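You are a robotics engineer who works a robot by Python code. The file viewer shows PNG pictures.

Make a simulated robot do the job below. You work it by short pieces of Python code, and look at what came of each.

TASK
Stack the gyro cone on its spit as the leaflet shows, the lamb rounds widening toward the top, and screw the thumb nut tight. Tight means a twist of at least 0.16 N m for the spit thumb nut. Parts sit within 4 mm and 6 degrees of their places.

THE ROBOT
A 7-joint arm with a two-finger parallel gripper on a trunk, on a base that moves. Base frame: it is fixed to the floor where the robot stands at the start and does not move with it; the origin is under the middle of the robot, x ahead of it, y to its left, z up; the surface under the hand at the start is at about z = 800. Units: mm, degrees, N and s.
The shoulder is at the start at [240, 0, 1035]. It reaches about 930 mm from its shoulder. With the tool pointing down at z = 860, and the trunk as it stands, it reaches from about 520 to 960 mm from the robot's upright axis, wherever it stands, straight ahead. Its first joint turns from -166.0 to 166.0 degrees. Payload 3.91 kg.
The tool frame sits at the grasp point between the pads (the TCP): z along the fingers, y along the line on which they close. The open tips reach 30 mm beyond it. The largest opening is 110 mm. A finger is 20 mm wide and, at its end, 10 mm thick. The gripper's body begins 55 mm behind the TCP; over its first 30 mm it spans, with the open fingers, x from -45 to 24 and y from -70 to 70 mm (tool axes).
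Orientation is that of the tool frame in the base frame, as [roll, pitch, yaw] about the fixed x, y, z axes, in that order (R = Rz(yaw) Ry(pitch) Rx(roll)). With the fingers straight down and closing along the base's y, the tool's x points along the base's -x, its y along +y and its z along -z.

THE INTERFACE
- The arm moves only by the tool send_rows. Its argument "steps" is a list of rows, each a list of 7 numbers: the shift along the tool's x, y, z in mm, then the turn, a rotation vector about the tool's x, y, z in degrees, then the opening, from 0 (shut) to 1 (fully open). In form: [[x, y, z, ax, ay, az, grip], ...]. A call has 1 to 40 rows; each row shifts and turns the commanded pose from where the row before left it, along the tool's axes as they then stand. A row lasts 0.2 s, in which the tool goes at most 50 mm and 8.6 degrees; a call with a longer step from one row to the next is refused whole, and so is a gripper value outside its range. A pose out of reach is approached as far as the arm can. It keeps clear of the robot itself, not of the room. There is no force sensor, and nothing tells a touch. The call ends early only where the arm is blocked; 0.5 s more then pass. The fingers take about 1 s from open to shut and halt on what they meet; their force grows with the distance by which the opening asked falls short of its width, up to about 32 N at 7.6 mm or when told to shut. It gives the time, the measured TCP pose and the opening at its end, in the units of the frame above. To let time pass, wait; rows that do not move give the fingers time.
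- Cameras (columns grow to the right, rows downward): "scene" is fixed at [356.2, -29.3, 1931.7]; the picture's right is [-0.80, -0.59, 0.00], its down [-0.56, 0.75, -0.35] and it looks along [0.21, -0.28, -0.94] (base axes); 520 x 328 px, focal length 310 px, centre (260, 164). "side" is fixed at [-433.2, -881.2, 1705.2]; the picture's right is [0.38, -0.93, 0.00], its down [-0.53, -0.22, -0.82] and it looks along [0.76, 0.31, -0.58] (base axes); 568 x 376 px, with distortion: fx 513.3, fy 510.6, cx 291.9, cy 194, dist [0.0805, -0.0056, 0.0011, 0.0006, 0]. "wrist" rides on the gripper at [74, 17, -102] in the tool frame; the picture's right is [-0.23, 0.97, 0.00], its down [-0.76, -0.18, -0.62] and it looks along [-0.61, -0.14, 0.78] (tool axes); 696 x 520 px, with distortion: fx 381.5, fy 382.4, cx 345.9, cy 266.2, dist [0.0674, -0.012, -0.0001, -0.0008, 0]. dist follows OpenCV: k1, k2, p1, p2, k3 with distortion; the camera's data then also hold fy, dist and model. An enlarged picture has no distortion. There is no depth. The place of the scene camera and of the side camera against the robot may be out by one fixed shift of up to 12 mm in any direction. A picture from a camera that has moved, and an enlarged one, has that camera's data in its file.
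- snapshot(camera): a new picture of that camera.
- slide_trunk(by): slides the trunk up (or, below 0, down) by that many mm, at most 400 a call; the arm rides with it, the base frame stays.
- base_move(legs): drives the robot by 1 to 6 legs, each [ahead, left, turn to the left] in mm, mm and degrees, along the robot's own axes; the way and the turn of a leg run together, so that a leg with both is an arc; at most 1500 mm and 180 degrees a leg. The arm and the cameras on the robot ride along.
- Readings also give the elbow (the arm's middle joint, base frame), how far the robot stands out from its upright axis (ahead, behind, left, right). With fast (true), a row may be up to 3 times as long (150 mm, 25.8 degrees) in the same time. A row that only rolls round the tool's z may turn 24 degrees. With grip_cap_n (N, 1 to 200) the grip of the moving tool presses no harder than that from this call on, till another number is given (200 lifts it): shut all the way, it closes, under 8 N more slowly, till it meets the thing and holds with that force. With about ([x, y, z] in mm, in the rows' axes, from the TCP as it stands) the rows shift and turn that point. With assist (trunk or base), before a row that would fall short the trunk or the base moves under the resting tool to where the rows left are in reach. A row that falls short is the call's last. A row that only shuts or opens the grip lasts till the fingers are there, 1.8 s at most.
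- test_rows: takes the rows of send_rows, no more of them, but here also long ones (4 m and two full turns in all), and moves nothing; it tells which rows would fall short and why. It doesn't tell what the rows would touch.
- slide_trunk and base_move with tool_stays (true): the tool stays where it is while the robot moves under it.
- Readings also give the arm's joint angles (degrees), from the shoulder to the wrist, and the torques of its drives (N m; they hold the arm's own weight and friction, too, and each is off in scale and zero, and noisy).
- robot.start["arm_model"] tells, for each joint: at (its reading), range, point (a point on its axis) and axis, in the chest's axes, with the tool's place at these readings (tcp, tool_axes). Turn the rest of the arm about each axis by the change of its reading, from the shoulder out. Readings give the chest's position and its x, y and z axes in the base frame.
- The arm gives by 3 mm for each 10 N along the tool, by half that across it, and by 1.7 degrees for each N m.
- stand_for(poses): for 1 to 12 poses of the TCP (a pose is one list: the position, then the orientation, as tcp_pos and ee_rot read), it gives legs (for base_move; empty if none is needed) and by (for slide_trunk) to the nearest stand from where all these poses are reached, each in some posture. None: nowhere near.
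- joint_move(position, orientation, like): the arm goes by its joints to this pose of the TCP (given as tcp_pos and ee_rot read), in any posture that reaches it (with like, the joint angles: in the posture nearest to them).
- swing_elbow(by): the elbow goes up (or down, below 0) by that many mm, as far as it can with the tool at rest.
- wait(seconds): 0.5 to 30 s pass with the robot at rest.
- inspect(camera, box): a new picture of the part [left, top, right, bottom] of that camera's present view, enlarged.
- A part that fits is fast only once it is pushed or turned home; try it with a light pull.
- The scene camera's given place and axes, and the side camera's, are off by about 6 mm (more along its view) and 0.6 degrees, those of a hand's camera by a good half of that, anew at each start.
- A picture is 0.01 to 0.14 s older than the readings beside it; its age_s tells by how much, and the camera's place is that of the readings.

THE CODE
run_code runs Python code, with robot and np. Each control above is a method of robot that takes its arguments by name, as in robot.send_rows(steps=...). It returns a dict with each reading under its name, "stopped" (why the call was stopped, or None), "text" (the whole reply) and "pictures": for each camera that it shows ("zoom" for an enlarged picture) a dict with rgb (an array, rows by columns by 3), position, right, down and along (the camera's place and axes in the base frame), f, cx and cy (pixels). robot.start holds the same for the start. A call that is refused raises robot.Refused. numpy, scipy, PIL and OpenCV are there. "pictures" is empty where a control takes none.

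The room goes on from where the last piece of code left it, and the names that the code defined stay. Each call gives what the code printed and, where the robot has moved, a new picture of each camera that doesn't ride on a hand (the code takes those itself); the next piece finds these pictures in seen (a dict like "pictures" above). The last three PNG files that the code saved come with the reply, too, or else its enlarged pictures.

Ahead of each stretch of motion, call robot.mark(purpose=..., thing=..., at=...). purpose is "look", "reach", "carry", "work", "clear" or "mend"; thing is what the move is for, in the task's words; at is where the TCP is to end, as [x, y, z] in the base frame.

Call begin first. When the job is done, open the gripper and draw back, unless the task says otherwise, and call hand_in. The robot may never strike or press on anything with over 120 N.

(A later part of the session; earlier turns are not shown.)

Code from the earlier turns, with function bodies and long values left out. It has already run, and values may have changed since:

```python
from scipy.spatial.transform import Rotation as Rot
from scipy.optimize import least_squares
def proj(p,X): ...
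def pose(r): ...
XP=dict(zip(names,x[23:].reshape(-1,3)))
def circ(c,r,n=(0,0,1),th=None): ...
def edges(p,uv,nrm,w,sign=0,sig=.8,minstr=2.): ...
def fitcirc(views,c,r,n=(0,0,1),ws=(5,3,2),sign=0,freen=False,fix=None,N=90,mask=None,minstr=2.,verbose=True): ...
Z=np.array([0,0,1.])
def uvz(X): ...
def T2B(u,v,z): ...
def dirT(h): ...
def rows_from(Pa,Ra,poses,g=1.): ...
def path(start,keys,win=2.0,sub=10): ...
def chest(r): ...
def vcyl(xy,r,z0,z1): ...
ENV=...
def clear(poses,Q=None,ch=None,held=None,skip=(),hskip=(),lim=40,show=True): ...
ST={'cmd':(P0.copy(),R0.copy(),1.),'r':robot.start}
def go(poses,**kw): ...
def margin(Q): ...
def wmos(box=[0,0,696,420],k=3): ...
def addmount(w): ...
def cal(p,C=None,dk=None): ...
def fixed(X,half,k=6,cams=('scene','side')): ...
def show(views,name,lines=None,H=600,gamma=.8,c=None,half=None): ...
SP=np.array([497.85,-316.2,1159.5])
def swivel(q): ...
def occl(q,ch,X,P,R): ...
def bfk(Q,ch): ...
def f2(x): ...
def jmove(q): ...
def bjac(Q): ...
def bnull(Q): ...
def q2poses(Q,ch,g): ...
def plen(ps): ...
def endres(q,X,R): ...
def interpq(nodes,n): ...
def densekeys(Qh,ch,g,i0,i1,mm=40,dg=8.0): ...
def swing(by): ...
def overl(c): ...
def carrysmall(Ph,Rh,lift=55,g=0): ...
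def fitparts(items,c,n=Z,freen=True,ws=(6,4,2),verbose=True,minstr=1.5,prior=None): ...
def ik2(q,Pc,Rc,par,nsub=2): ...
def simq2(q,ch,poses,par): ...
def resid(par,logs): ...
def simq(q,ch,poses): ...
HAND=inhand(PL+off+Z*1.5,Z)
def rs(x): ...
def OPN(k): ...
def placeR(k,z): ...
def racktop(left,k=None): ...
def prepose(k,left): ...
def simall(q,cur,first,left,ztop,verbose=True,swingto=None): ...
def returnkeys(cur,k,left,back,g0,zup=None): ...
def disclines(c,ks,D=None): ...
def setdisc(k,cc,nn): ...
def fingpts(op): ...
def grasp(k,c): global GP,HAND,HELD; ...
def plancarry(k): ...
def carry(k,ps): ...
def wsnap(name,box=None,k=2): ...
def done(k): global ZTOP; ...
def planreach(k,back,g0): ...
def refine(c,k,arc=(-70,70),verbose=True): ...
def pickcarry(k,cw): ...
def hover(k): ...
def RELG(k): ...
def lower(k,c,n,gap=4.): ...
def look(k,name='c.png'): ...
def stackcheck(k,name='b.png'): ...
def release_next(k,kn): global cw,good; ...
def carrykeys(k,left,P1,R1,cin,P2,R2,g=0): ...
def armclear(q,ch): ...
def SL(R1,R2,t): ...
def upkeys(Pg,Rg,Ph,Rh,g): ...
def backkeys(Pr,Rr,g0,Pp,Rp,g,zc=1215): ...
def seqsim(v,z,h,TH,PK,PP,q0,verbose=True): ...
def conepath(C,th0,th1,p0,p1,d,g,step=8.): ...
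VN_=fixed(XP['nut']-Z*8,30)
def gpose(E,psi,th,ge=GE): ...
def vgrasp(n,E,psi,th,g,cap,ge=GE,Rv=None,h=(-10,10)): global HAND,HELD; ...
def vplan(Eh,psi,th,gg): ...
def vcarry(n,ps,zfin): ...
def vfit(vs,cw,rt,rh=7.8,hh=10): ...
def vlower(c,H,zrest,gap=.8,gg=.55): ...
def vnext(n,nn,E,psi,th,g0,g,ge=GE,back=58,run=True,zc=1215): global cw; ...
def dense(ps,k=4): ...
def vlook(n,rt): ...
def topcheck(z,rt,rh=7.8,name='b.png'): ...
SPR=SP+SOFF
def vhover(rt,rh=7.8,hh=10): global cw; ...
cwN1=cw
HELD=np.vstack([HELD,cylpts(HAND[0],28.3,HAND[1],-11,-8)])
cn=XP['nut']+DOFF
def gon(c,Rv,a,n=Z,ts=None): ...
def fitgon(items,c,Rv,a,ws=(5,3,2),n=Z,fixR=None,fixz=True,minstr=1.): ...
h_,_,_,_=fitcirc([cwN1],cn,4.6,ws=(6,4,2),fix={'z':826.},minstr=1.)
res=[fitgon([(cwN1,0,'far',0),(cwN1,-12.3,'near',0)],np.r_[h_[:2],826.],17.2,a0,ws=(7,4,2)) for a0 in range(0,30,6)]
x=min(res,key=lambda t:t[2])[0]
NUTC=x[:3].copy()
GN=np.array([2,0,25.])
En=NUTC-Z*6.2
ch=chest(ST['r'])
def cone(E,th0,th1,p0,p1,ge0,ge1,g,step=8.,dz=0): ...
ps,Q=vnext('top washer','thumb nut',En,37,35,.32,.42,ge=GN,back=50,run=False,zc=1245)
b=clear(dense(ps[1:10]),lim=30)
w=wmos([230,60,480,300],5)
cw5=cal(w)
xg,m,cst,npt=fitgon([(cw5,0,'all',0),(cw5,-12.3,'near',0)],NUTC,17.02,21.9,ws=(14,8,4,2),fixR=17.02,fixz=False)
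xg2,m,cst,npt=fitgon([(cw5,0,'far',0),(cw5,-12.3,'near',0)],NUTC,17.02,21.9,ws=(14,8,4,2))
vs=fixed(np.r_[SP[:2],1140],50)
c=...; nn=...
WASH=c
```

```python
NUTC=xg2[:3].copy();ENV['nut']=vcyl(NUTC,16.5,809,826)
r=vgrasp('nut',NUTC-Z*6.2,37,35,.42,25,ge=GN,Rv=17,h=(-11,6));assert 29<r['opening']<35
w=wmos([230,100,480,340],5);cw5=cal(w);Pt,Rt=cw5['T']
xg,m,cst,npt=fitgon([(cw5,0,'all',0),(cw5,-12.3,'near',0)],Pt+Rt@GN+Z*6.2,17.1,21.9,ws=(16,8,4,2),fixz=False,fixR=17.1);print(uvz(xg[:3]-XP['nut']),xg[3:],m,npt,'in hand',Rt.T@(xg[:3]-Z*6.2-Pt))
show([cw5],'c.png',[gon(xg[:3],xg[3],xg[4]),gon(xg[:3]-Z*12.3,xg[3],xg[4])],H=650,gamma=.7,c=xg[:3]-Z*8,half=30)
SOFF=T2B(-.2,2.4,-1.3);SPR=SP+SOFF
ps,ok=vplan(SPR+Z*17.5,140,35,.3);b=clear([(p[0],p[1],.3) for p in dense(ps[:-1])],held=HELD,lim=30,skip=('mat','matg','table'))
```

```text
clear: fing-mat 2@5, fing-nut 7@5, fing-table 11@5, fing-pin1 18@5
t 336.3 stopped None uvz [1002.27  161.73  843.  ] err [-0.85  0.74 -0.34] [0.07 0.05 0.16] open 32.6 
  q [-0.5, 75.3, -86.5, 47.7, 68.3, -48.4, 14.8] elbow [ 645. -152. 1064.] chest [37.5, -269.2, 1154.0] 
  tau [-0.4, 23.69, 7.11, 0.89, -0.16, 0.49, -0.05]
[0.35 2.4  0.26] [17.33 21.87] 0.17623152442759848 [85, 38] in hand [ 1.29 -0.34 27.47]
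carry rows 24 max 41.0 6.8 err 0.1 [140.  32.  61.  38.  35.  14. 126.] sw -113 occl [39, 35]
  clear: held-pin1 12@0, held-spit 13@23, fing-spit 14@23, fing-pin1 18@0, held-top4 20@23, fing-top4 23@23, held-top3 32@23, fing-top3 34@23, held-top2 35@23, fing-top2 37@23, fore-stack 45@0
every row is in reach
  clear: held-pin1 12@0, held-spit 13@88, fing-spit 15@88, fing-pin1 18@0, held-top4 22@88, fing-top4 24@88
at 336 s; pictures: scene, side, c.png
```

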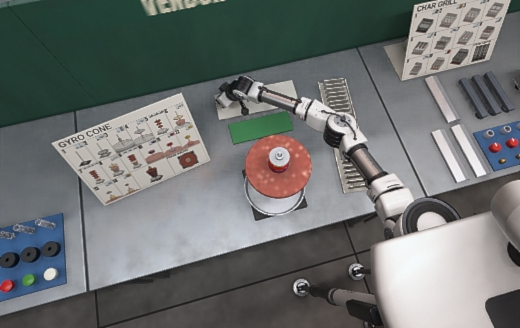

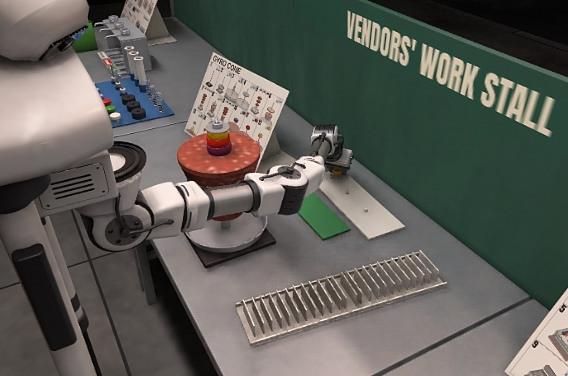

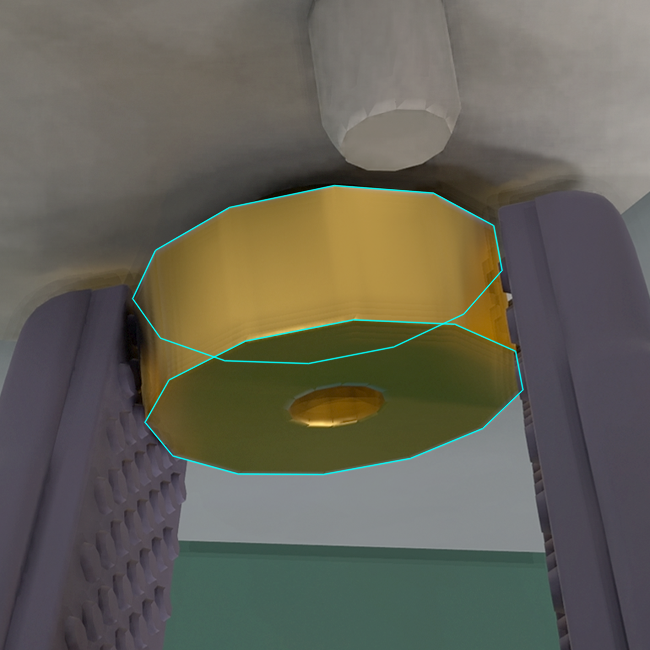

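```python
r=vcarry('thumb nut',ps,1185)
def nutview():
    global cw5,vs
    P,R,_=ST['cmd'];X=P+R@HAND[0]-SOFF;vs=fixed(X,36);w=wmos([230,60,480,340],5);addmount(w);cw5=cal(w);return X
X=nutview();Pt,Rt=cw5['T'];a0=21.9+103
xg,m,cst,npt=fitgon([(cw5,0,'all',0),(cw5,-12.3,'near',0)],Pt+Rt@GN+Z*6.2,17.05,a0,ws=(16,8,4,2),fixz=False,fixR=17.05);print(uvz(xg[:3]-SP),xg[3:],m,npt,'in hand',Rt.T@(xg[:3]-Z*6.2-Pt))
show(vs,'a.png',None,H=560,gamma=.8,c=X-Z*8,half=36)
show([cw5],'b.png',[gon(xg[:3],xg[3],xg[4]),gon(xg[:3]-Z*12.3,xg[3],xg[4]),circ(SPR,3.4,Z),circ(SPR-Z*14.7,11.9,Z)],H=700,gamma=.8,c=xg[:3]-Z*20,half=38)
```

```text
t 341.7 stopped None uvz [ 597.38   58.08 1197.1 ] err [ 1.5   0.36 -0.23] [-0.13  0.11 -0.09] open 32.6 
  q [24.0, 88.1, -55.0, 108.8, 128.4, -99.6, -42.2] elbow [ 639. -307. 1161.] chest [37.5, -269.2, 1151.9] 
  tau [0.28, 15.21, 8.22, -1.49, 0.58, 0.44, -0.01]
[ 0.33  4.18 21.29] [ 17.05 124.73] 0.256841252698315 [76, 31] in hand [ 1.95 -0.06 26.34]
at 342 s; pictures: scene, side, a.png, b.png
```

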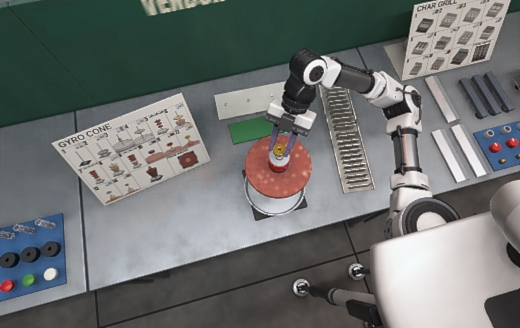

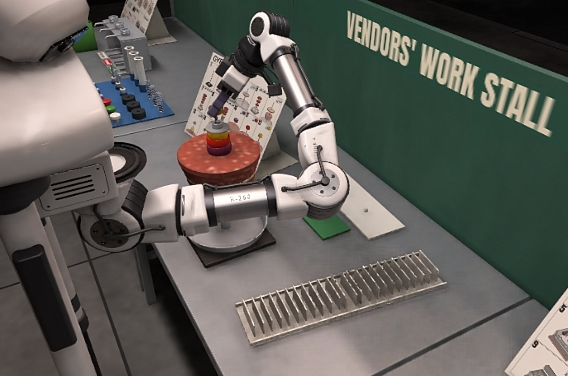

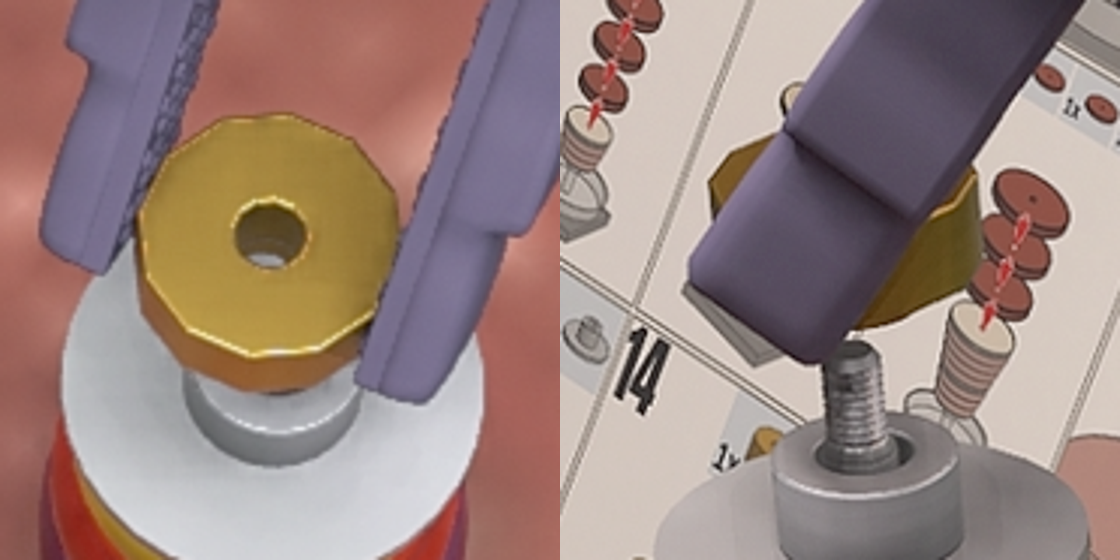

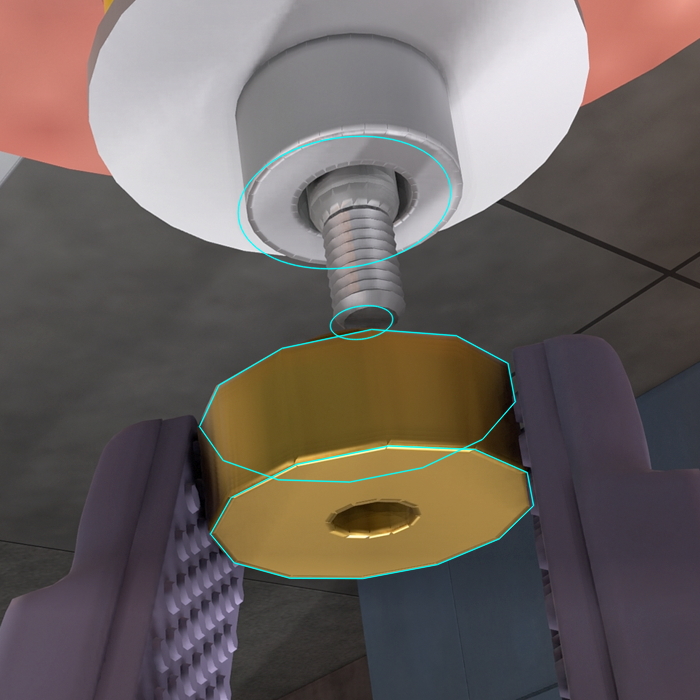

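```python
def wreg(cw5,so0=None,tip=True):
    so0=SOFF if so0 is None else so0
    c,_=fitparts([(cw5,'side',12,-10,-2),(cw5,'circ',12,-12,(-70,70)),(cw5,'circ',28.2,-12,(70,125)),(cw5,'circ',28.2,-12,(235,290))],WASH+so0,freen=False,ws=(10,5,3,2),minstr=1.,verbose=False);so=c-WASH
    q=dict(cw5);q['position']=cw5['position']-so
    if tip:
        t,_=fitparts([(q,'side',3.85,-10,-2)],SP,freen=False,ws=(5,3),minstr=1.,verbose=False);d=t-SP;lat=np.cross(Z,SP-q['position']);lat/=np.linalg.norm(lat);print('thread lateral %.2f'%(d@lat))
    print('so',uvz(so));return q,so
q5,so=wreg(cw5)
c0=xg[:3]-so;print('wrist only',uvz(c0-SP))
x1,m,_,npt=fitgon([(vs[0],0,'all',-.15),(q5,0,'all',0),(q5,-12.3,'near',0)],c0,17.05,xg[4],ws=(5,3,2),fixz=False,fixR=17.05);print('scene+wrist',uvz(x1[:3]-SP),x1[3:],m,npt)
h,rh,_,_=fitcirc([vs[0],q5],x1[:3],4.7,ws=(3,2,1.5),minstr=1.);print('hole',uvz(h-SP))
L=[gon(x1[:3],x1[3],x1[4]),gon(x1[:3]-Z*12.3,x1[3],x1[4]),circ(x1[:3],4.7,Z),circ(SP,3.3,Z),circ(WASH,11.9,Z),circ(WASH-Z*12,12,Z),circ(WASH-Z*12,28.2,Z)]
show(vs,'a.png',L,H=560,gamma=.8,c=X-Z*8,half=32);show([q5],'b.png',L,H=800,gamma=.8,c=x1[:3]-Z*24,half=38)
```

```text
thread lateral 0.01
so [-1.01  1.8  -1.42]
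wrist only [ 1.33  2.38 22.7 ]
scene+wrist [ 1.6   2.18 22.85] [ 17.05 125.03] 0.3617314390088905 [90, 80, 36]
c [ 500.56 -315.34 1182.38] r 4.59 n  pts [87, 67] med 0.35
hole [ 1.58  2.36 22.88]
at 342 s; pictures: a.png, b.png
```

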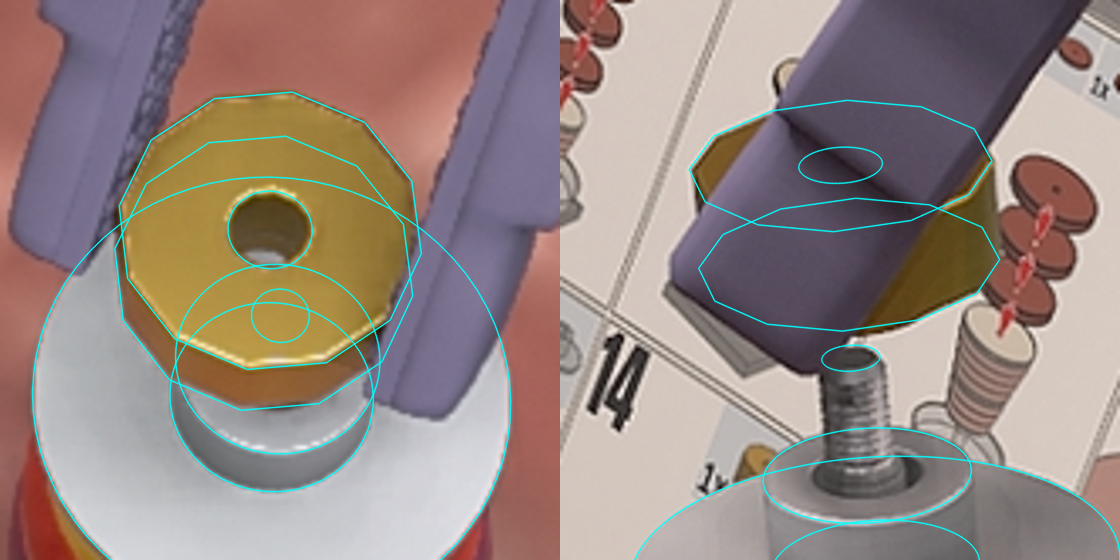

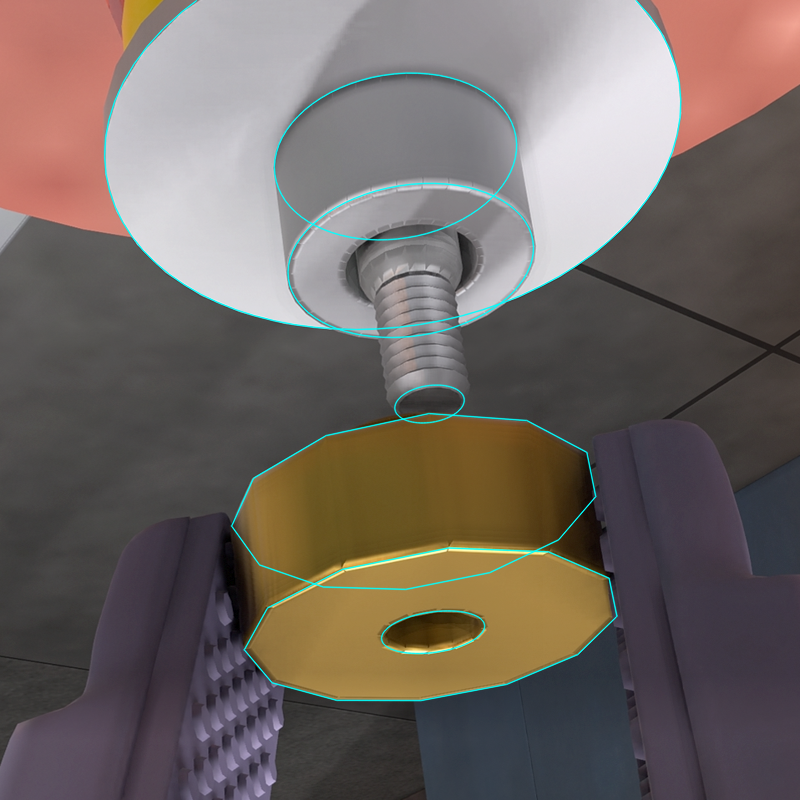

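```python
def nutmeas(c0,a,draw=True,scene=True):
    global q5,so
    X=nutview();q5,so=wreg(cw5,so)
    it=([(vs[0],0,'all',-.15)] if scene else [])+[(q5,0,'all',0),(q5,-12.3,'near',0)]
    x1,m,_,npt=fitgon(it,c0,17.05,a,ws=(9,5,3,2),fixz=False,fixR=17.05);print('nut top',uvz(x1[:3]-SP),x1[3:],round(m,2),npt)
    Pt,Rt=cw5['T'];print('in hand',Rt.T@(x1[:3]+so-Z*6.2-Pt))
    if draw:
        L=[gon(x1[:3],x1[3],x1[4]),gon(x1[:3]-Z*12.3,x1[3],x1[4]),circ(WASH,11.9,Z),circ(WASH-Z*12,28.2,Z)]
        show(vs,'a.png',L,H=480,gamma=.8,c=X-Z*8,half=32);show([q5],'b.png',L,H=640,gamma=.8,c=x1[:3]-Z*18,half=33)
    return x1
Pc_,Rc_,_=ST['cmd'];dd=-T2B(1.55,2.25,0)
r=go([(Pc_+dd*.5-Z*1.6,Rc_,0),(Pc_+dd-Z*3.4,Rc_,0),(Pc_+dd-Z*4.4,Rc_,0)])
x1=nutmeas(SP+Z*18.4,125.)
```

```text
t 342.8 stopped None uvz [ 594.82   56.16 1193.1 ] err [0.49 0.7  0.17] [-0.12  0.23 -0.03] open 32.6 
  q [24.5, 87.4, -55.1, 109.8, 128.2, -99.5, -42.0] elbow [ 634. -313. 1159.] chest [37.6, -269.2, 1151.9] 
  tau [-0.52, 16.2, 8.33, -1.9, 0.64, 0.41, -0.1]
thread lateral -0.08
so [-1.19  2.66 -0.89]
nut top [-0.72 -0.76 18.65] [ 17.05 124.76] 0.38 [89, 77, 34]
in hand [ 2.16 -0.02 26.  ]
at 343 s; pictures: scene, side, a.png, b.png
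```

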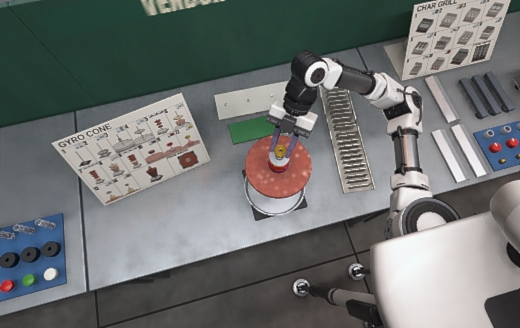

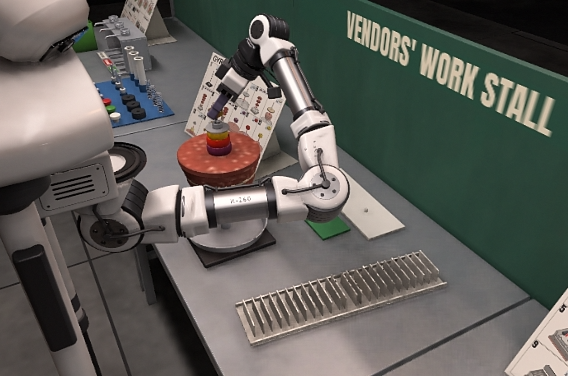

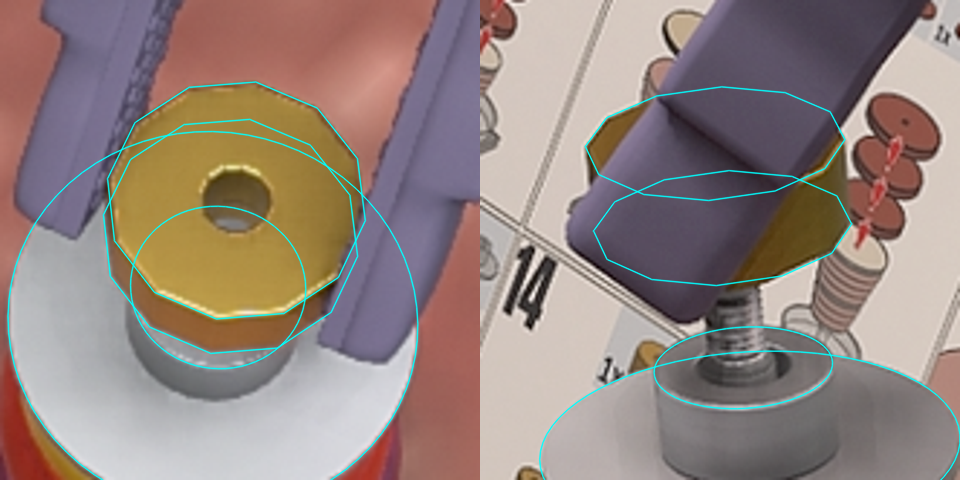

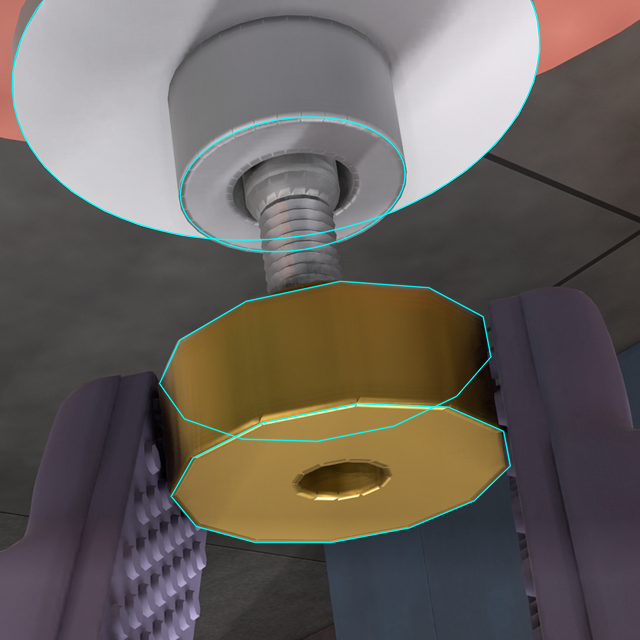

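```python
Pc_,Rc_,_=ST['cmd'];dd=T2B(.5,.55,0);tau0=np.array(ST['r']['joint torques'])
r=go([(Pc_+dd-Z*1.0,Rc_,0),(Pc_+dd-Z*2.4,Rc_,0),(Pc_+dd-Z*3.8,Rc_,0)])
def jac(r):
    q=np.array(r['joint angles'],float);ch=chest(r);Q=np.vstack([q]+[q+np.eye(7)[i]*.01 for i in range(7)]);S,E,W,X,R=bfk(Q,ch)
    Jv=((X[1:]-X[0])/np.radians(.01)).T/1000;Jw=np.array([Rot.from_matrix(R[i+1]@R[0].T).as_rotvec() for i in range(7)]).T/np.radians(.01);return Jv,Jw
def force(r,tau0):
    Jv,Jw=jac(r);d=np.array(r['joint torques'])-tau0;w=1/np.array([.4,.6,.5,.35,.1,.1,.05]);Pp,Rp=pose(r);arm=Rp@HAND[0]/1000
    J=Jv+np.cross(Jw.T,arm).T;f=np.linalg.lstsq(J.T*w[:,None],d*w,rcond=None)[0];return uvz(f)
print('force by arm',force(r,tau0))
x1=nutmeas(SP+Z*15.5,125.)
```

```text
t 344.1 stopped None uvz [ 595.32   56.82 1190.2 ] err [0.49 0.8  1.07] [-0.06  0.18  0.01] open 32.6 
  q [24.7, 87.0, -55.3, 110.2, 127.7, -99.3, -42.0] elbow [ 634. -315. 1153.] chest [37.7, -269.3, 1151.9] 
  tau [-0.34, 15.17, 7.53, 0.01, 1.17, -0.04, 0.11]
force by arm [-3.48 -1.38 -2.66]
thread lateral -0.00
so [-1.24  3.15 -1.22]
nut top [-0.56 -0.48 14.97] [ 17.05 125.04] 0.35 [92, 80, 38]
in hand [ 2.22 -0.06 25.9 ]
at 344 s; pictures: scene, side, a.png, b.png
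```

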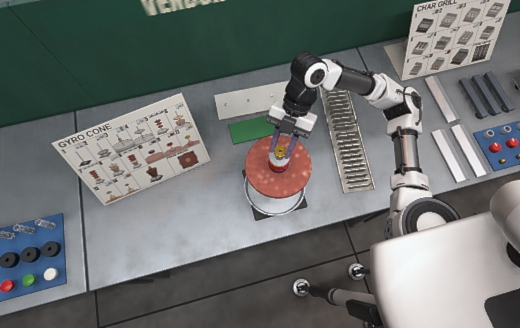

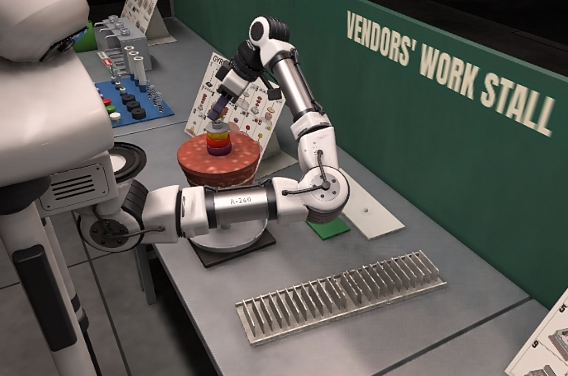

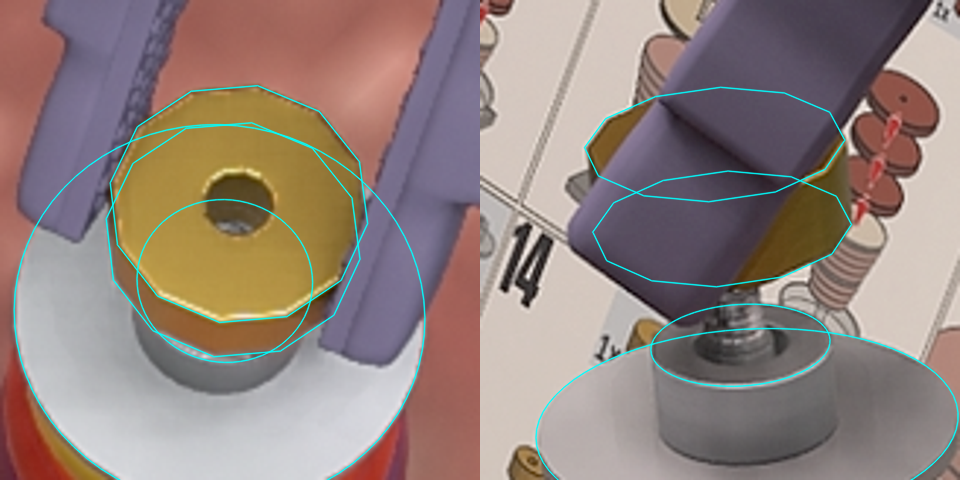

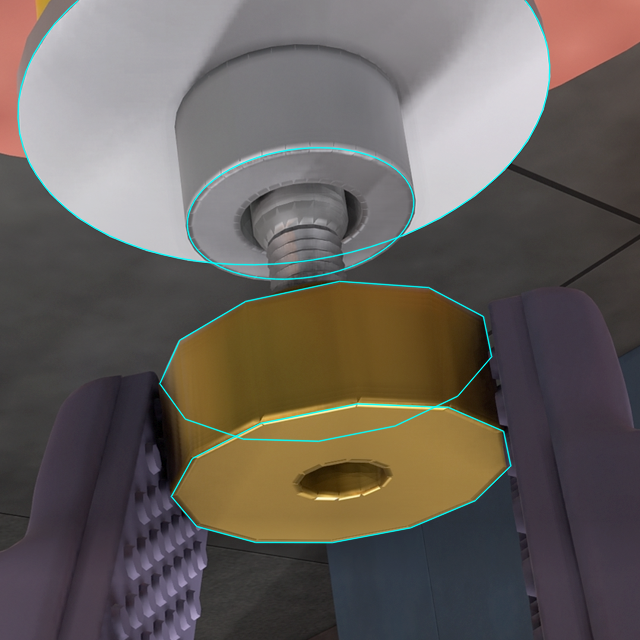

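```python
Pc_,Rc_,_=ST['cmd'];dd=T2B(.9,.6,0)
r=go([(Pc_+dd-Z*1.0,Rc_,0),(Pc_+dd-Z*2.0,Rc_,0),(Pc_+dd-Z*3.0,Rc_,0)]);print('force by arm',force(r,tau0))
x1=nutmeas(SP+Z*13.,125.)
```

```text
t 345.0 stopped None uvz [ 595.25   56.9  1186.7 ] err [-0.48  0.28  0.57] [0.   0.13 0.06] open 32.6 
  q [24.6, 86.6, -55.5, 110.2, 127.5, -99.3, -42.3] elbow [ 635. -315. 1152.] chest [37.4, -269.1, 1152.0] 
  tau [0.1, 15.51, 7.31, -1.93, 0.36, -0.07, -0.13]
force by arm [ 0.69 -1.18 -2.49]
thread lateral -0.02
so [-1.77  2.75 -1.57]
nut top [ 0.29 -0.57 12.34] [ 17.05 124.79] 0.46 [92, 80, 35]
in hand [ 2.34  0.01 25.73]
at 345 s; pictures: scene, side, a.png, b.png
```

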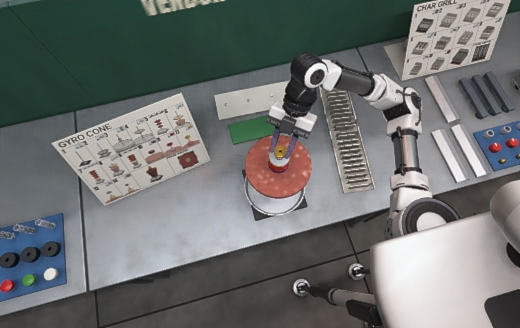

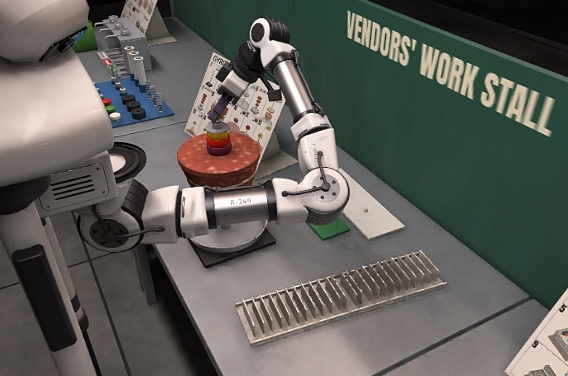

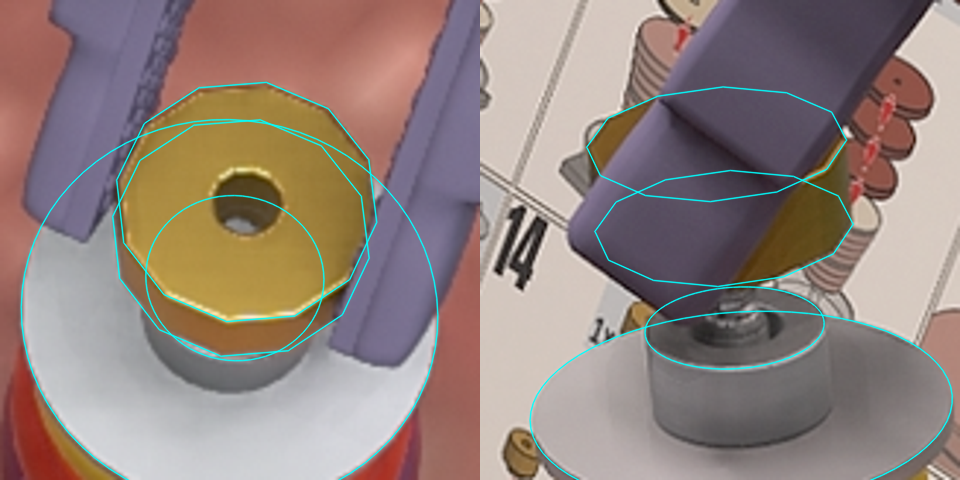

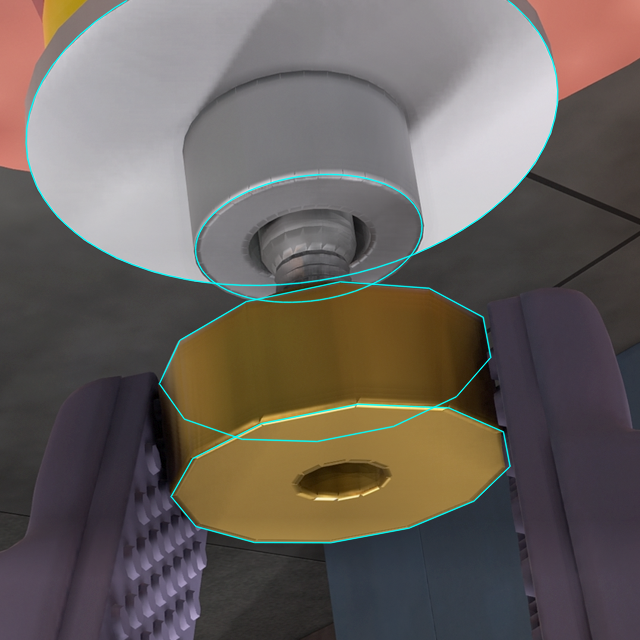

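```python
Pc_,Rc_,_=ST['cmd'];dd=T2B(-.1,.4,0)
r=go([(Pc_+dd-Z*1.5,Rc_,0),(Pc_+dd-Z*3.0,Rc_,0)]);print('force by arm',force(r,tau0))
x1=nutmeas(SP+Z*10.5,125.)
```

```text
t 345.6 stopped None uvz [ 595.52   58.01 1184.3 ] err [-0.11  0.99  1.17] [ 0.06  0.08 -0.1 ] open 32.6 
  q [24.8, 86.4, -55.6, 110.6, 127.2, -99.1, -42.3] elbow [ 638. -315. 1151.] chest [37.7, -269.0, 1152.0] 
  tau [0.48, 14.71, 6.6, -1.18, 0.55, -0.75, -0.08]
force by arm [-0.66 -3.46 -4.79]
thread lateral 0.00
so [-1.27  2.99 -1.55]
nut top [-0.15  0.1  10.1 ] [ 17.05 124.99] 0.39 [94, 81, 36]
in hand [ 2.26 -0.08 26.06]
at 346 s; pictures: scene, side, a.png, b.png
```

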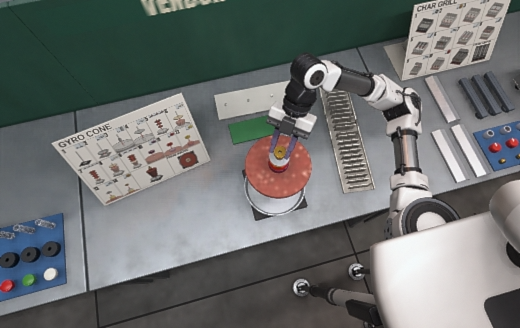

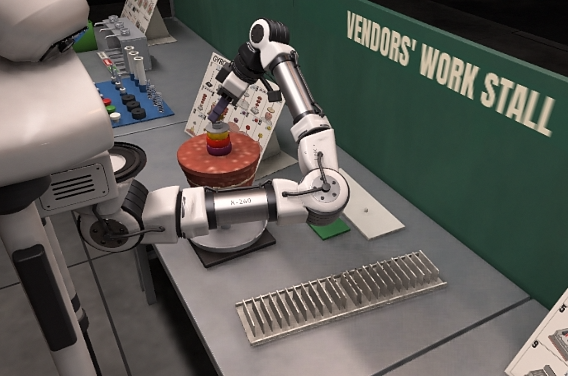

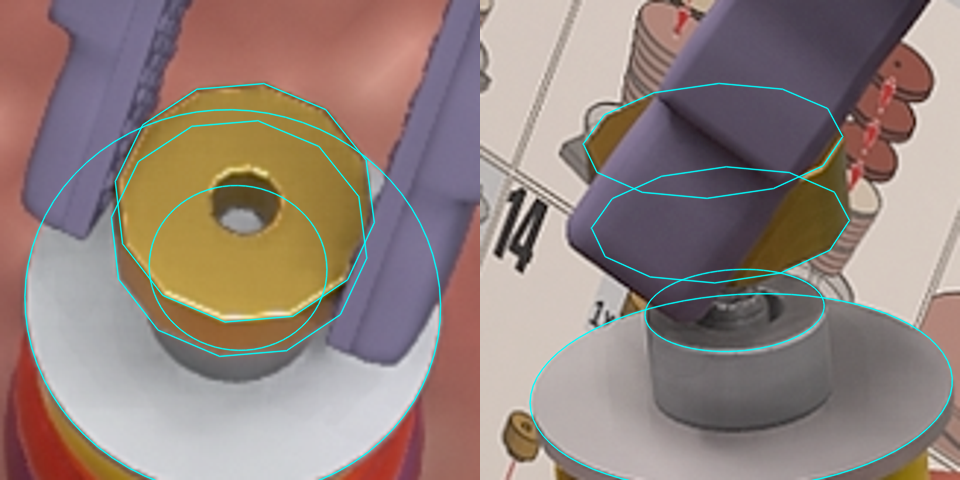

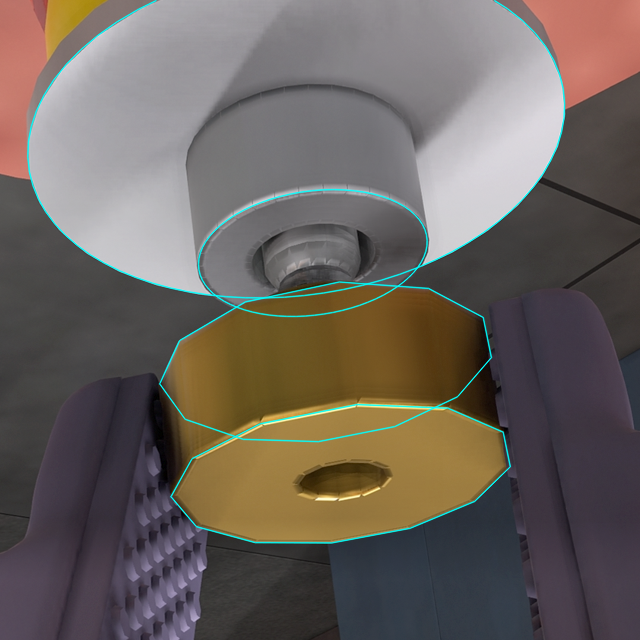

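```python
GN=np.array([2.25,-.05,26.]);HAND=(GN,HAND[1])
Pc_,Rc_,_=ST['cmd'];Ec=Pc_+Rc_@GN;print(uvz(Ec-SP))
Ec=Ec+T2B(0,.5,0)
ps=cone(Ec,35,35,140,80,GN,GN,0,7.5,dz=-1.0)
Q,E=simq(ST['r']['joint angles'],chest(ST['r']),ps);print(E.max(),margin(Q).round(0));clear([(p[0],p[1],.3) for p in ps],Q,chest(ST['r']),lim=40)
robot.mark(purpose='work',thing='thumb nut',at=ps[-1][0].round(0).tolist());r=go(ps)
x1=nutmeas(SP+Z*9.5,125.-60)
```

```text
[-0.7   1.98  1.04]
0.02586603444694054 [123.  26.  91.  14.  39.  20. 136.]
  clear: fing-top4 8@7, fing-spit 11@7, fing-top3 19@7, fing-top2 22@7
t 347.6 stopped None uvz [ 584.29   52.36 1184.1 ] err [ 0.95 -0.73  1.97] [ 0.3  -0.05  0.3 ] open 32.6 
  q [41.2, 97.8, -56.2, 132.4, 109.2, -74.7, 17.7] elbow [ 582. -402. 1224.] chest [37.7, -269.1, 1153.3] 
  tau [0.0, 11.89, 5.16, -3.2, 0.19, -0.34, -0.1]
thread lateral 0.00
so [-0.11  2.61 -0.95]
nut top [0.12 0.59 9.68] [17.05 66.03] 0.51 [75, 69, 37]
in hand [ 2.05 -0.16 26.46]
at 348 s; pictures: scene, side, a.png, b.png
```

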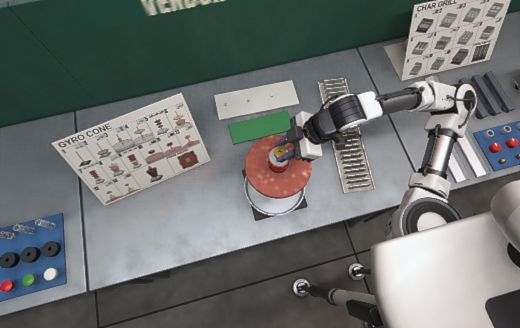

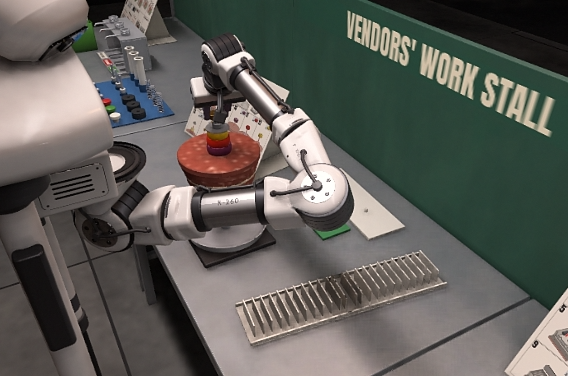

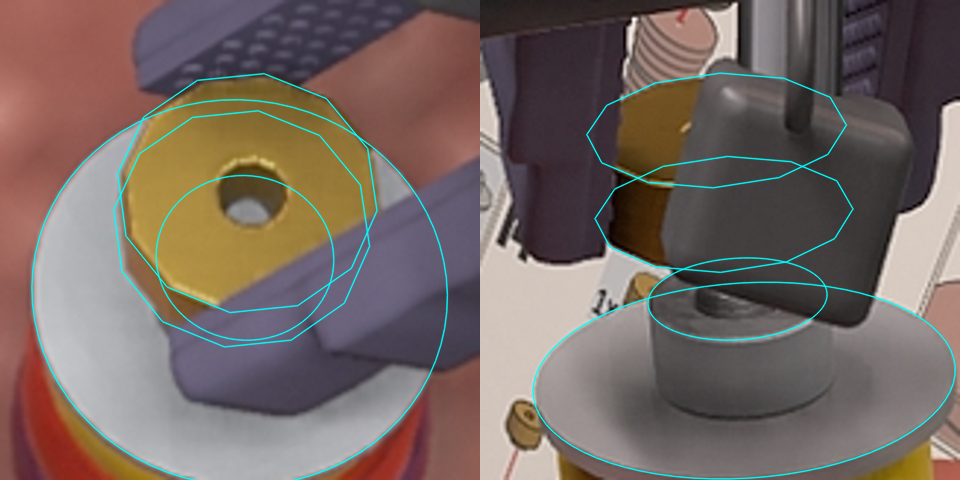

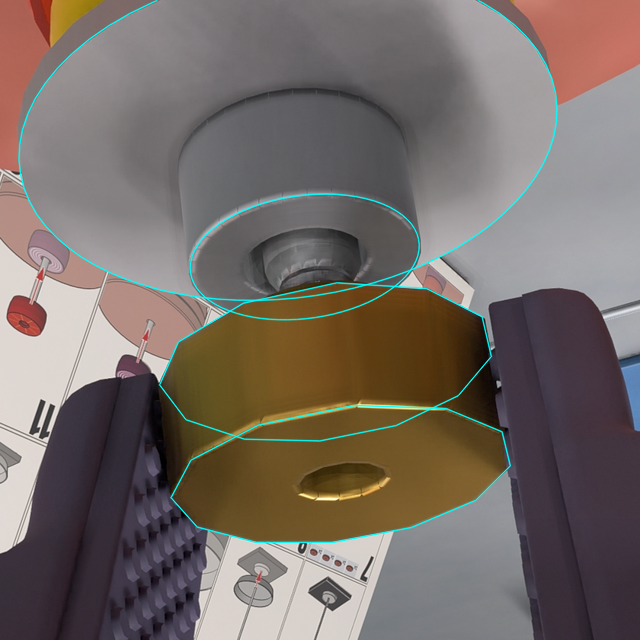

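```python
def nutz(q,z0,a,extra=()):
    ts=np.linspace(.12,.88,8);x=np.array([z0,a,0.]);lat=np.cross(Z,SP-q['position']);lat/=np.linalg.norm(lat)
    C=lambda y:SP+Z*y[0]+lat*y[2]
    for w in(10,5,3,2):
        data=[]
        for h,which in((0,'far'),(-12.3,'near')):
            X=gon(C(x)+Z*h,17.05,x[1],Z,ts);uv=proj(q,X);t=proj(q,gon(C(x)+Z*h,17.05,x[1],Z,ts+.01))-uv;t/=np.linalg.norm(t,axis=1)[:,None];nr=np.c_[t[:,1],-t[:,0]];nr*=np.sign(((uv-proj(q,C(x)+Z*h))*nr).sum(1))[:,None]
            off,ok,_=edges(q,uv,nr,w,0,minstr=1.);v=(q['position']-SP)*[1,1,0];cs=(X-C(x)-Z*h)@v/np.linalg.norm(v)/17;ok&=(cs>.3) if which=='near' else (cs<-.3);data.append((h,ok,(uv+off[:,None]*nr)[ok],nr[ok]))
        s=least_squares(lambda y:np.concatenate([np.sum((proj(q,gon(C(y)+Z*h,17.05,y[1],Z,ts)[ok])-e)*nr,1) for h,ok,e,nr in data]),x,loss='cauchy',f_scale=.7);x=s.x
    print('nut z %.2f angle %.1f lat %.2f med %.2f'%(x[0],x[1],x[2],np.median(np.abs(s.fun))),[int(d[1].sum()) for d in data]);return x
nutz(q5,9.7,65.)
Pc_,Rc_,_=ST['cmd'];Ec=Pc_+Rc_@GN
ps=cone(Ec,35,35,80,5,GN,GN,0,7.5,dz=-.3)
Q,E=simq(ST['r']['joint angles'],chest(ST['r']),ps);print(E.max(),margin(Q).round(0));clear([(p[0],p[1],.3) for p in ps],Q,chest(ST['r']),lim=40);t=robot.test_rows(steps=rows_from(Pc_,Rc_,ps))['text'];print(t);assert t=='every row is in reach'
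robot.mark(purpose='work',thing='thumb nut',at=ps[-1][0].round(0).tolist());r=go(ps)
X=nutview();q5,so=wreg(cw5,so);xz=nutz(q5,9.3,125.-135)
L=[gon(SP+Z*xz[0],17.05,xz[1]),gon(SP+Z*(xz[0]-12.3),17.05,xz[1]),circ(WASH,11.9,Z),circ(WASH-Z*12,28.2,Z)]
show(vs,'a.png',L,H=480,gamma=.8,c=X-Z*8,half=32);show([q5],'b.png',L,H=640,gamma=.8,c=SP-Z*9,half=33)
```

```text
nut z 9.92 angle 64.8 lat 0.08 med 0.59 [38, 36]
0.03049307399224299 [121.   9.  85.   8.  58.  10.  62.]
  clear: fing-top4 8@2, fing-spit 11@1, fing-top3 19@9, fing-top2 22@9
every row is in reach
t 350.0 stopped None uvz [ 574.05   64.54 1184.1 ] err [ 1.43 -0.33  2.27] [ 0.11 -0.29  0.06] open 32.6 
  q [22.3, 117.6, -62.2, 133.3, 95.3, -101.9, 109.0] elbow [ 598. -280. 1338.] chest [37.9, -268.6, 1154.4] 
  tau [-0.73, 9.51, 4.65, -4.29, 0.09, 0.18, 0.13]
thread lateral 0.00
so [ 0.56  1.46 -1.68]
nut z 9.64 angle -10.0 lat 0.03 med 0.45 [36, 37]
at 350 s; pictures: scene, side, a.png, b.png
```

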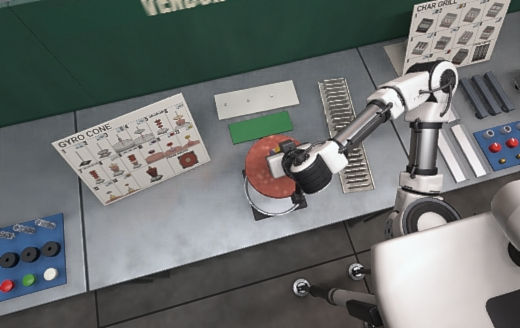

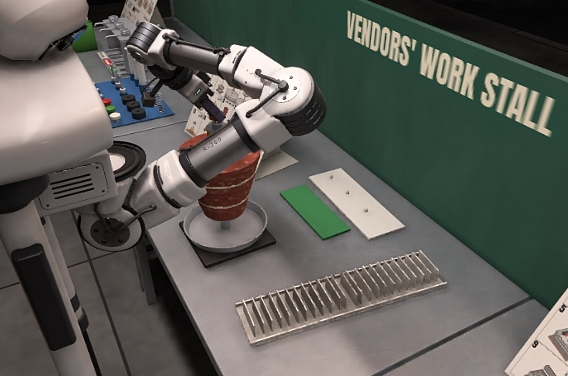

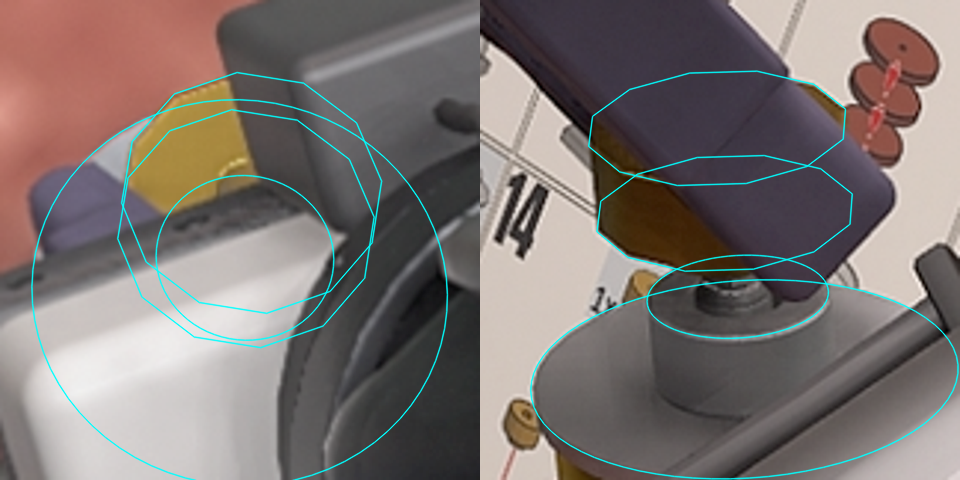

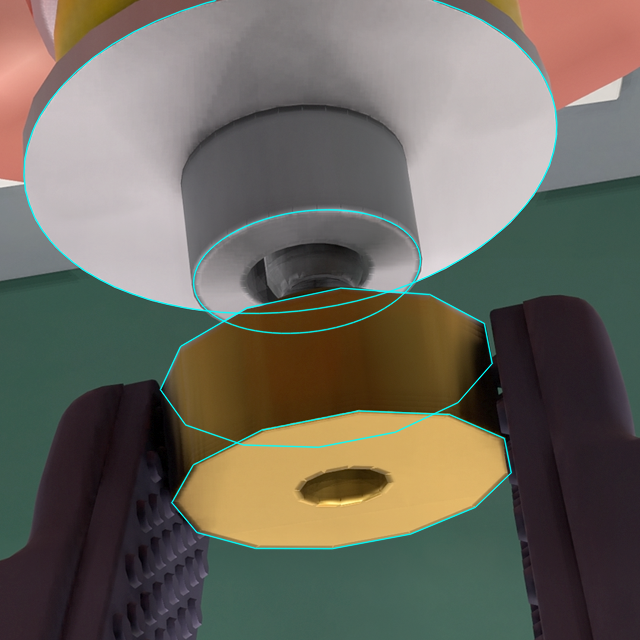

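```python
GV=np.array([0,0,20.5]);GO=.40
def roll(E,p0,p1,g,dz=0,step=23.9,ease=True):
    tot=abs(p1-p0);n=int(np.ceil(tot/step+(1 if ease else 0)));w=np.ones(n)
    if ease: w[0]=w[-1]=.5
    s=np.cumsum(w)/w.sum();return [gpose(E+Z*dz*t,p0+(p1-p0)*t,0,GV)+(g,) for t in s]
NZ=9.64;Pc_,Rc_,_=ST['cmd'];Ec=Pc_+Rc_@GN;Ev=SP+T2B(-.8,1.9,-1.3)+Z*(NZ-6.2);print(uvz(Ec-SP),uvz(Ev-SP))
n=5;p1=[gpose(Ec+(Ev-Ec)*i/n,5+22*i/n,35*(1-i/n),GN+(GV-GN)*i/n)+(GO,) for i in range(1,n+1)]
ps=p1+roll(Ev,27,245,GO)[0:];ch=chest(ST['r']);Q,E=simq(ST['r']['joint angles'],ch,ps);print(len(ps),E.max().round(1),margin(Q).round(0),Q[4].round(0),Q[-1].round(0),int(swivel(Q[-1])))
a=np.array(rows_from(Pc_,Rc_,ps));print(a[:8].round(2));print(robot.test_rows(steps=rows_from(Pc_,Rc_,ps))['text'])
q=Q[-1];pa=245
for it in range(3):
    p2=roll(Ev,pa,-60,0,dz=-1.1);Q2,E2=simq(q,ch,p2);print('stroke',len(p2),E2.max().round(1),margin(Q2).round(0),Q2[-1].round(0),int(swivel(Q2[-1])))
    pa=270;p3=roll(Ev,-60,pa,GO);Q3,E3=simq(Q2[-1],ch,p3);print('back',E3.max().round(1),margin(Q3).round(0),Q3[-1].round(0),int(swivel(Q3[-1])));q=Q3[-1]
print(robot.test_rows(steps=rows_from(Pc_,Rc_,ps+roll(Ev,245,-60,0,dz=-1.1)))['text'])
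```

```text
[-0.7   2.48 -0.26] [-0.8   1.9   2.14]
16 0.0 [141.  12.  82.  16.  44.  12.  27.] [  22.  111.  -65.  115.  120. -102.   73.] [  22.  111.  -65.  115.  120. -102. -145.] -84
[[ -2.84  -0.9    1.11  -2.3    7.    -3.75   0.4 ]
 [ -2.65  -0.68   1.01  -1.83   7.    -4.01   0.4 ]
 [ -2.45  -0.47   0.92  -1.32   7.    -4.2    0.4 ]
 [ -2.25  -0.28   0.84  -0.8    7.    -4.33   0.4 ]
 [ -2.04  -0.11   0.77  -0.27   7.    -4.39   0.4 ]
 [  0.     0.     0.     0.     0.   -10.9    0.4 ]
 [  0.     0.     0.     0.     0.   -21.8    0.4 ]
 [  0.     0.     0.     0.     0.   -21.8    0.4 ]]
every row is in reach
stroke 14 0.0 [142.  13.  81.  32.  44.  13.  12.] [  22.  111.  -66.  115.  120. -101.  160.] -83
back 0.0 [142.  13.  82.  32.  44.   9.   4.] [  20.  107.  -63.  115.  117. -106. -168.] -89
stroke 15 0.0 [142.  13.  81.  32.  44.  13.  12.] [  22.  111.  -66.  115.  120. -101.  160.] -83
back 0.0 [142.  13.  82.  32.  44.   9.   4.] [  20.  107.  -63.  115.  117. -106. -168.] -89
stroke 15 0.0 [142.  13.  81.  32.  44.  13.  12.] [  22.  111.  -66.  115.  120. -101.  160.] -83
back 0.0 [142.  13.  82.  32.  44.   9.   4.] [  20.  107.  -63.  115.  117. -106. -168.] -89
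every row is in reach
at 350 s; pictures: scene, side
```

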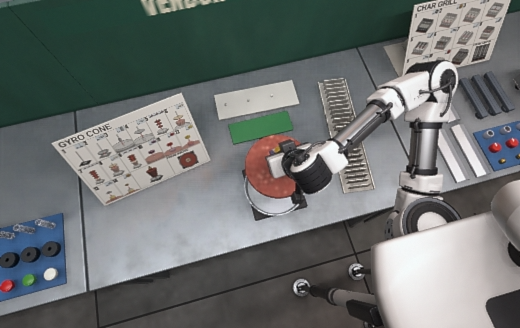

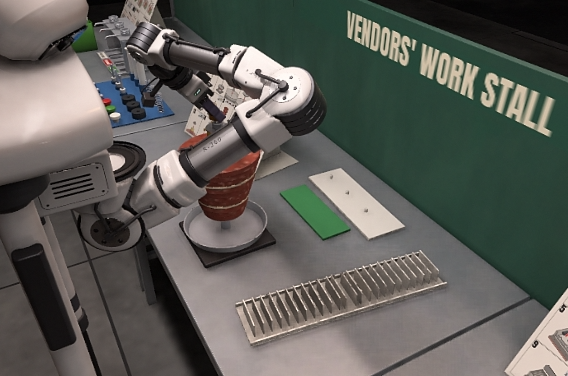

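```python
def roll(E,p0,p1,g,dz=0,step=23.9,e0=True,e1=True):
    tot=abs(p1-p0);n=int(np.ceil(tot/step+.5*e0+.5*e1));w=np.ones(n)
    if e0: w[0]=.5
    if e1: w[-1]=.5
    s=np.cumsum(w)/w.sum();return [gpose(E+Z*dz*t,p0+(p1-p0)*t,0,GV)+(g,) for t in s]
Ev=SP+T2B(-.4,2.2,-1.3)+Z*(NZ-6.2)
p1=[gpose(Ec+(Ev-Ec)*i/n,5+22*i/n,35*(1-i/n),GN+(GV-GN)*i/n)+(GO,) for i in range(1,n+1)]
ps=[(Pc_,Rc_,GO)]+p1+roll(Ev,27,245,GO,e0=False)
robot.mark(purpose='work',thing='thumb nut',at=ps[-1][0].round(0).tolist());r=go(ps)
HAND=(GV,np.array([0,0,-1.]));tauV=np.array(r['joint torques'])
X=nutview();Pt,Rt=cw5['T']
xg,m,cst,npt=fitgon([(cw5,0,'all',0),(cw5,-12.3,'near',0)],Pt+Rt@GV+Z*6.2,17.05,-10,ws=(20,10,5,2),fixz=False,fixR=17.05);print(uvz(xg[:3]-SP),xg[3:],m,npt,'in hand',Rt.T@(xg[:3]-Z*6.2-Pt))
show(vs,'a.png',[gon(SP+Z*NZ,17.05,-10)],H=480,gamma=.8,c=X-Z*8,half=36);show([cw5],'b.png',[gon(xg[:3],xg[3],xg[4]),gon(xg[:3]-Z*12.3,xg[3],xg[4])],H=640,gamma=.8,c=xg[:3]-Z*10,half=36)
```

```text
t 354.1 stopped None uvz [ 586.02   65.9  1181.7 ] err [ 0.07  0.22 -0.44] [-0.17 -0.14  0.5 ] open 44.5 
  q [19.1, 105.4, -62.5, 114.5, 116.4, -107.2, -142.6] elbow [ 632. -273. 1266.] chest [37.9, -269.4, 1155.7] 
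  tau [-0.19, 13.69, 7.95, -3.15, -0.11, -0.19, -0.06]
[-1.44  0.92  6.15] [ 17.05 -10.2 ] 0.3346012922374788 [64, 24] in hand [-1.47 -0.39 22.47]
at 354 s; pictures: scene, side, a.png, b.png
```

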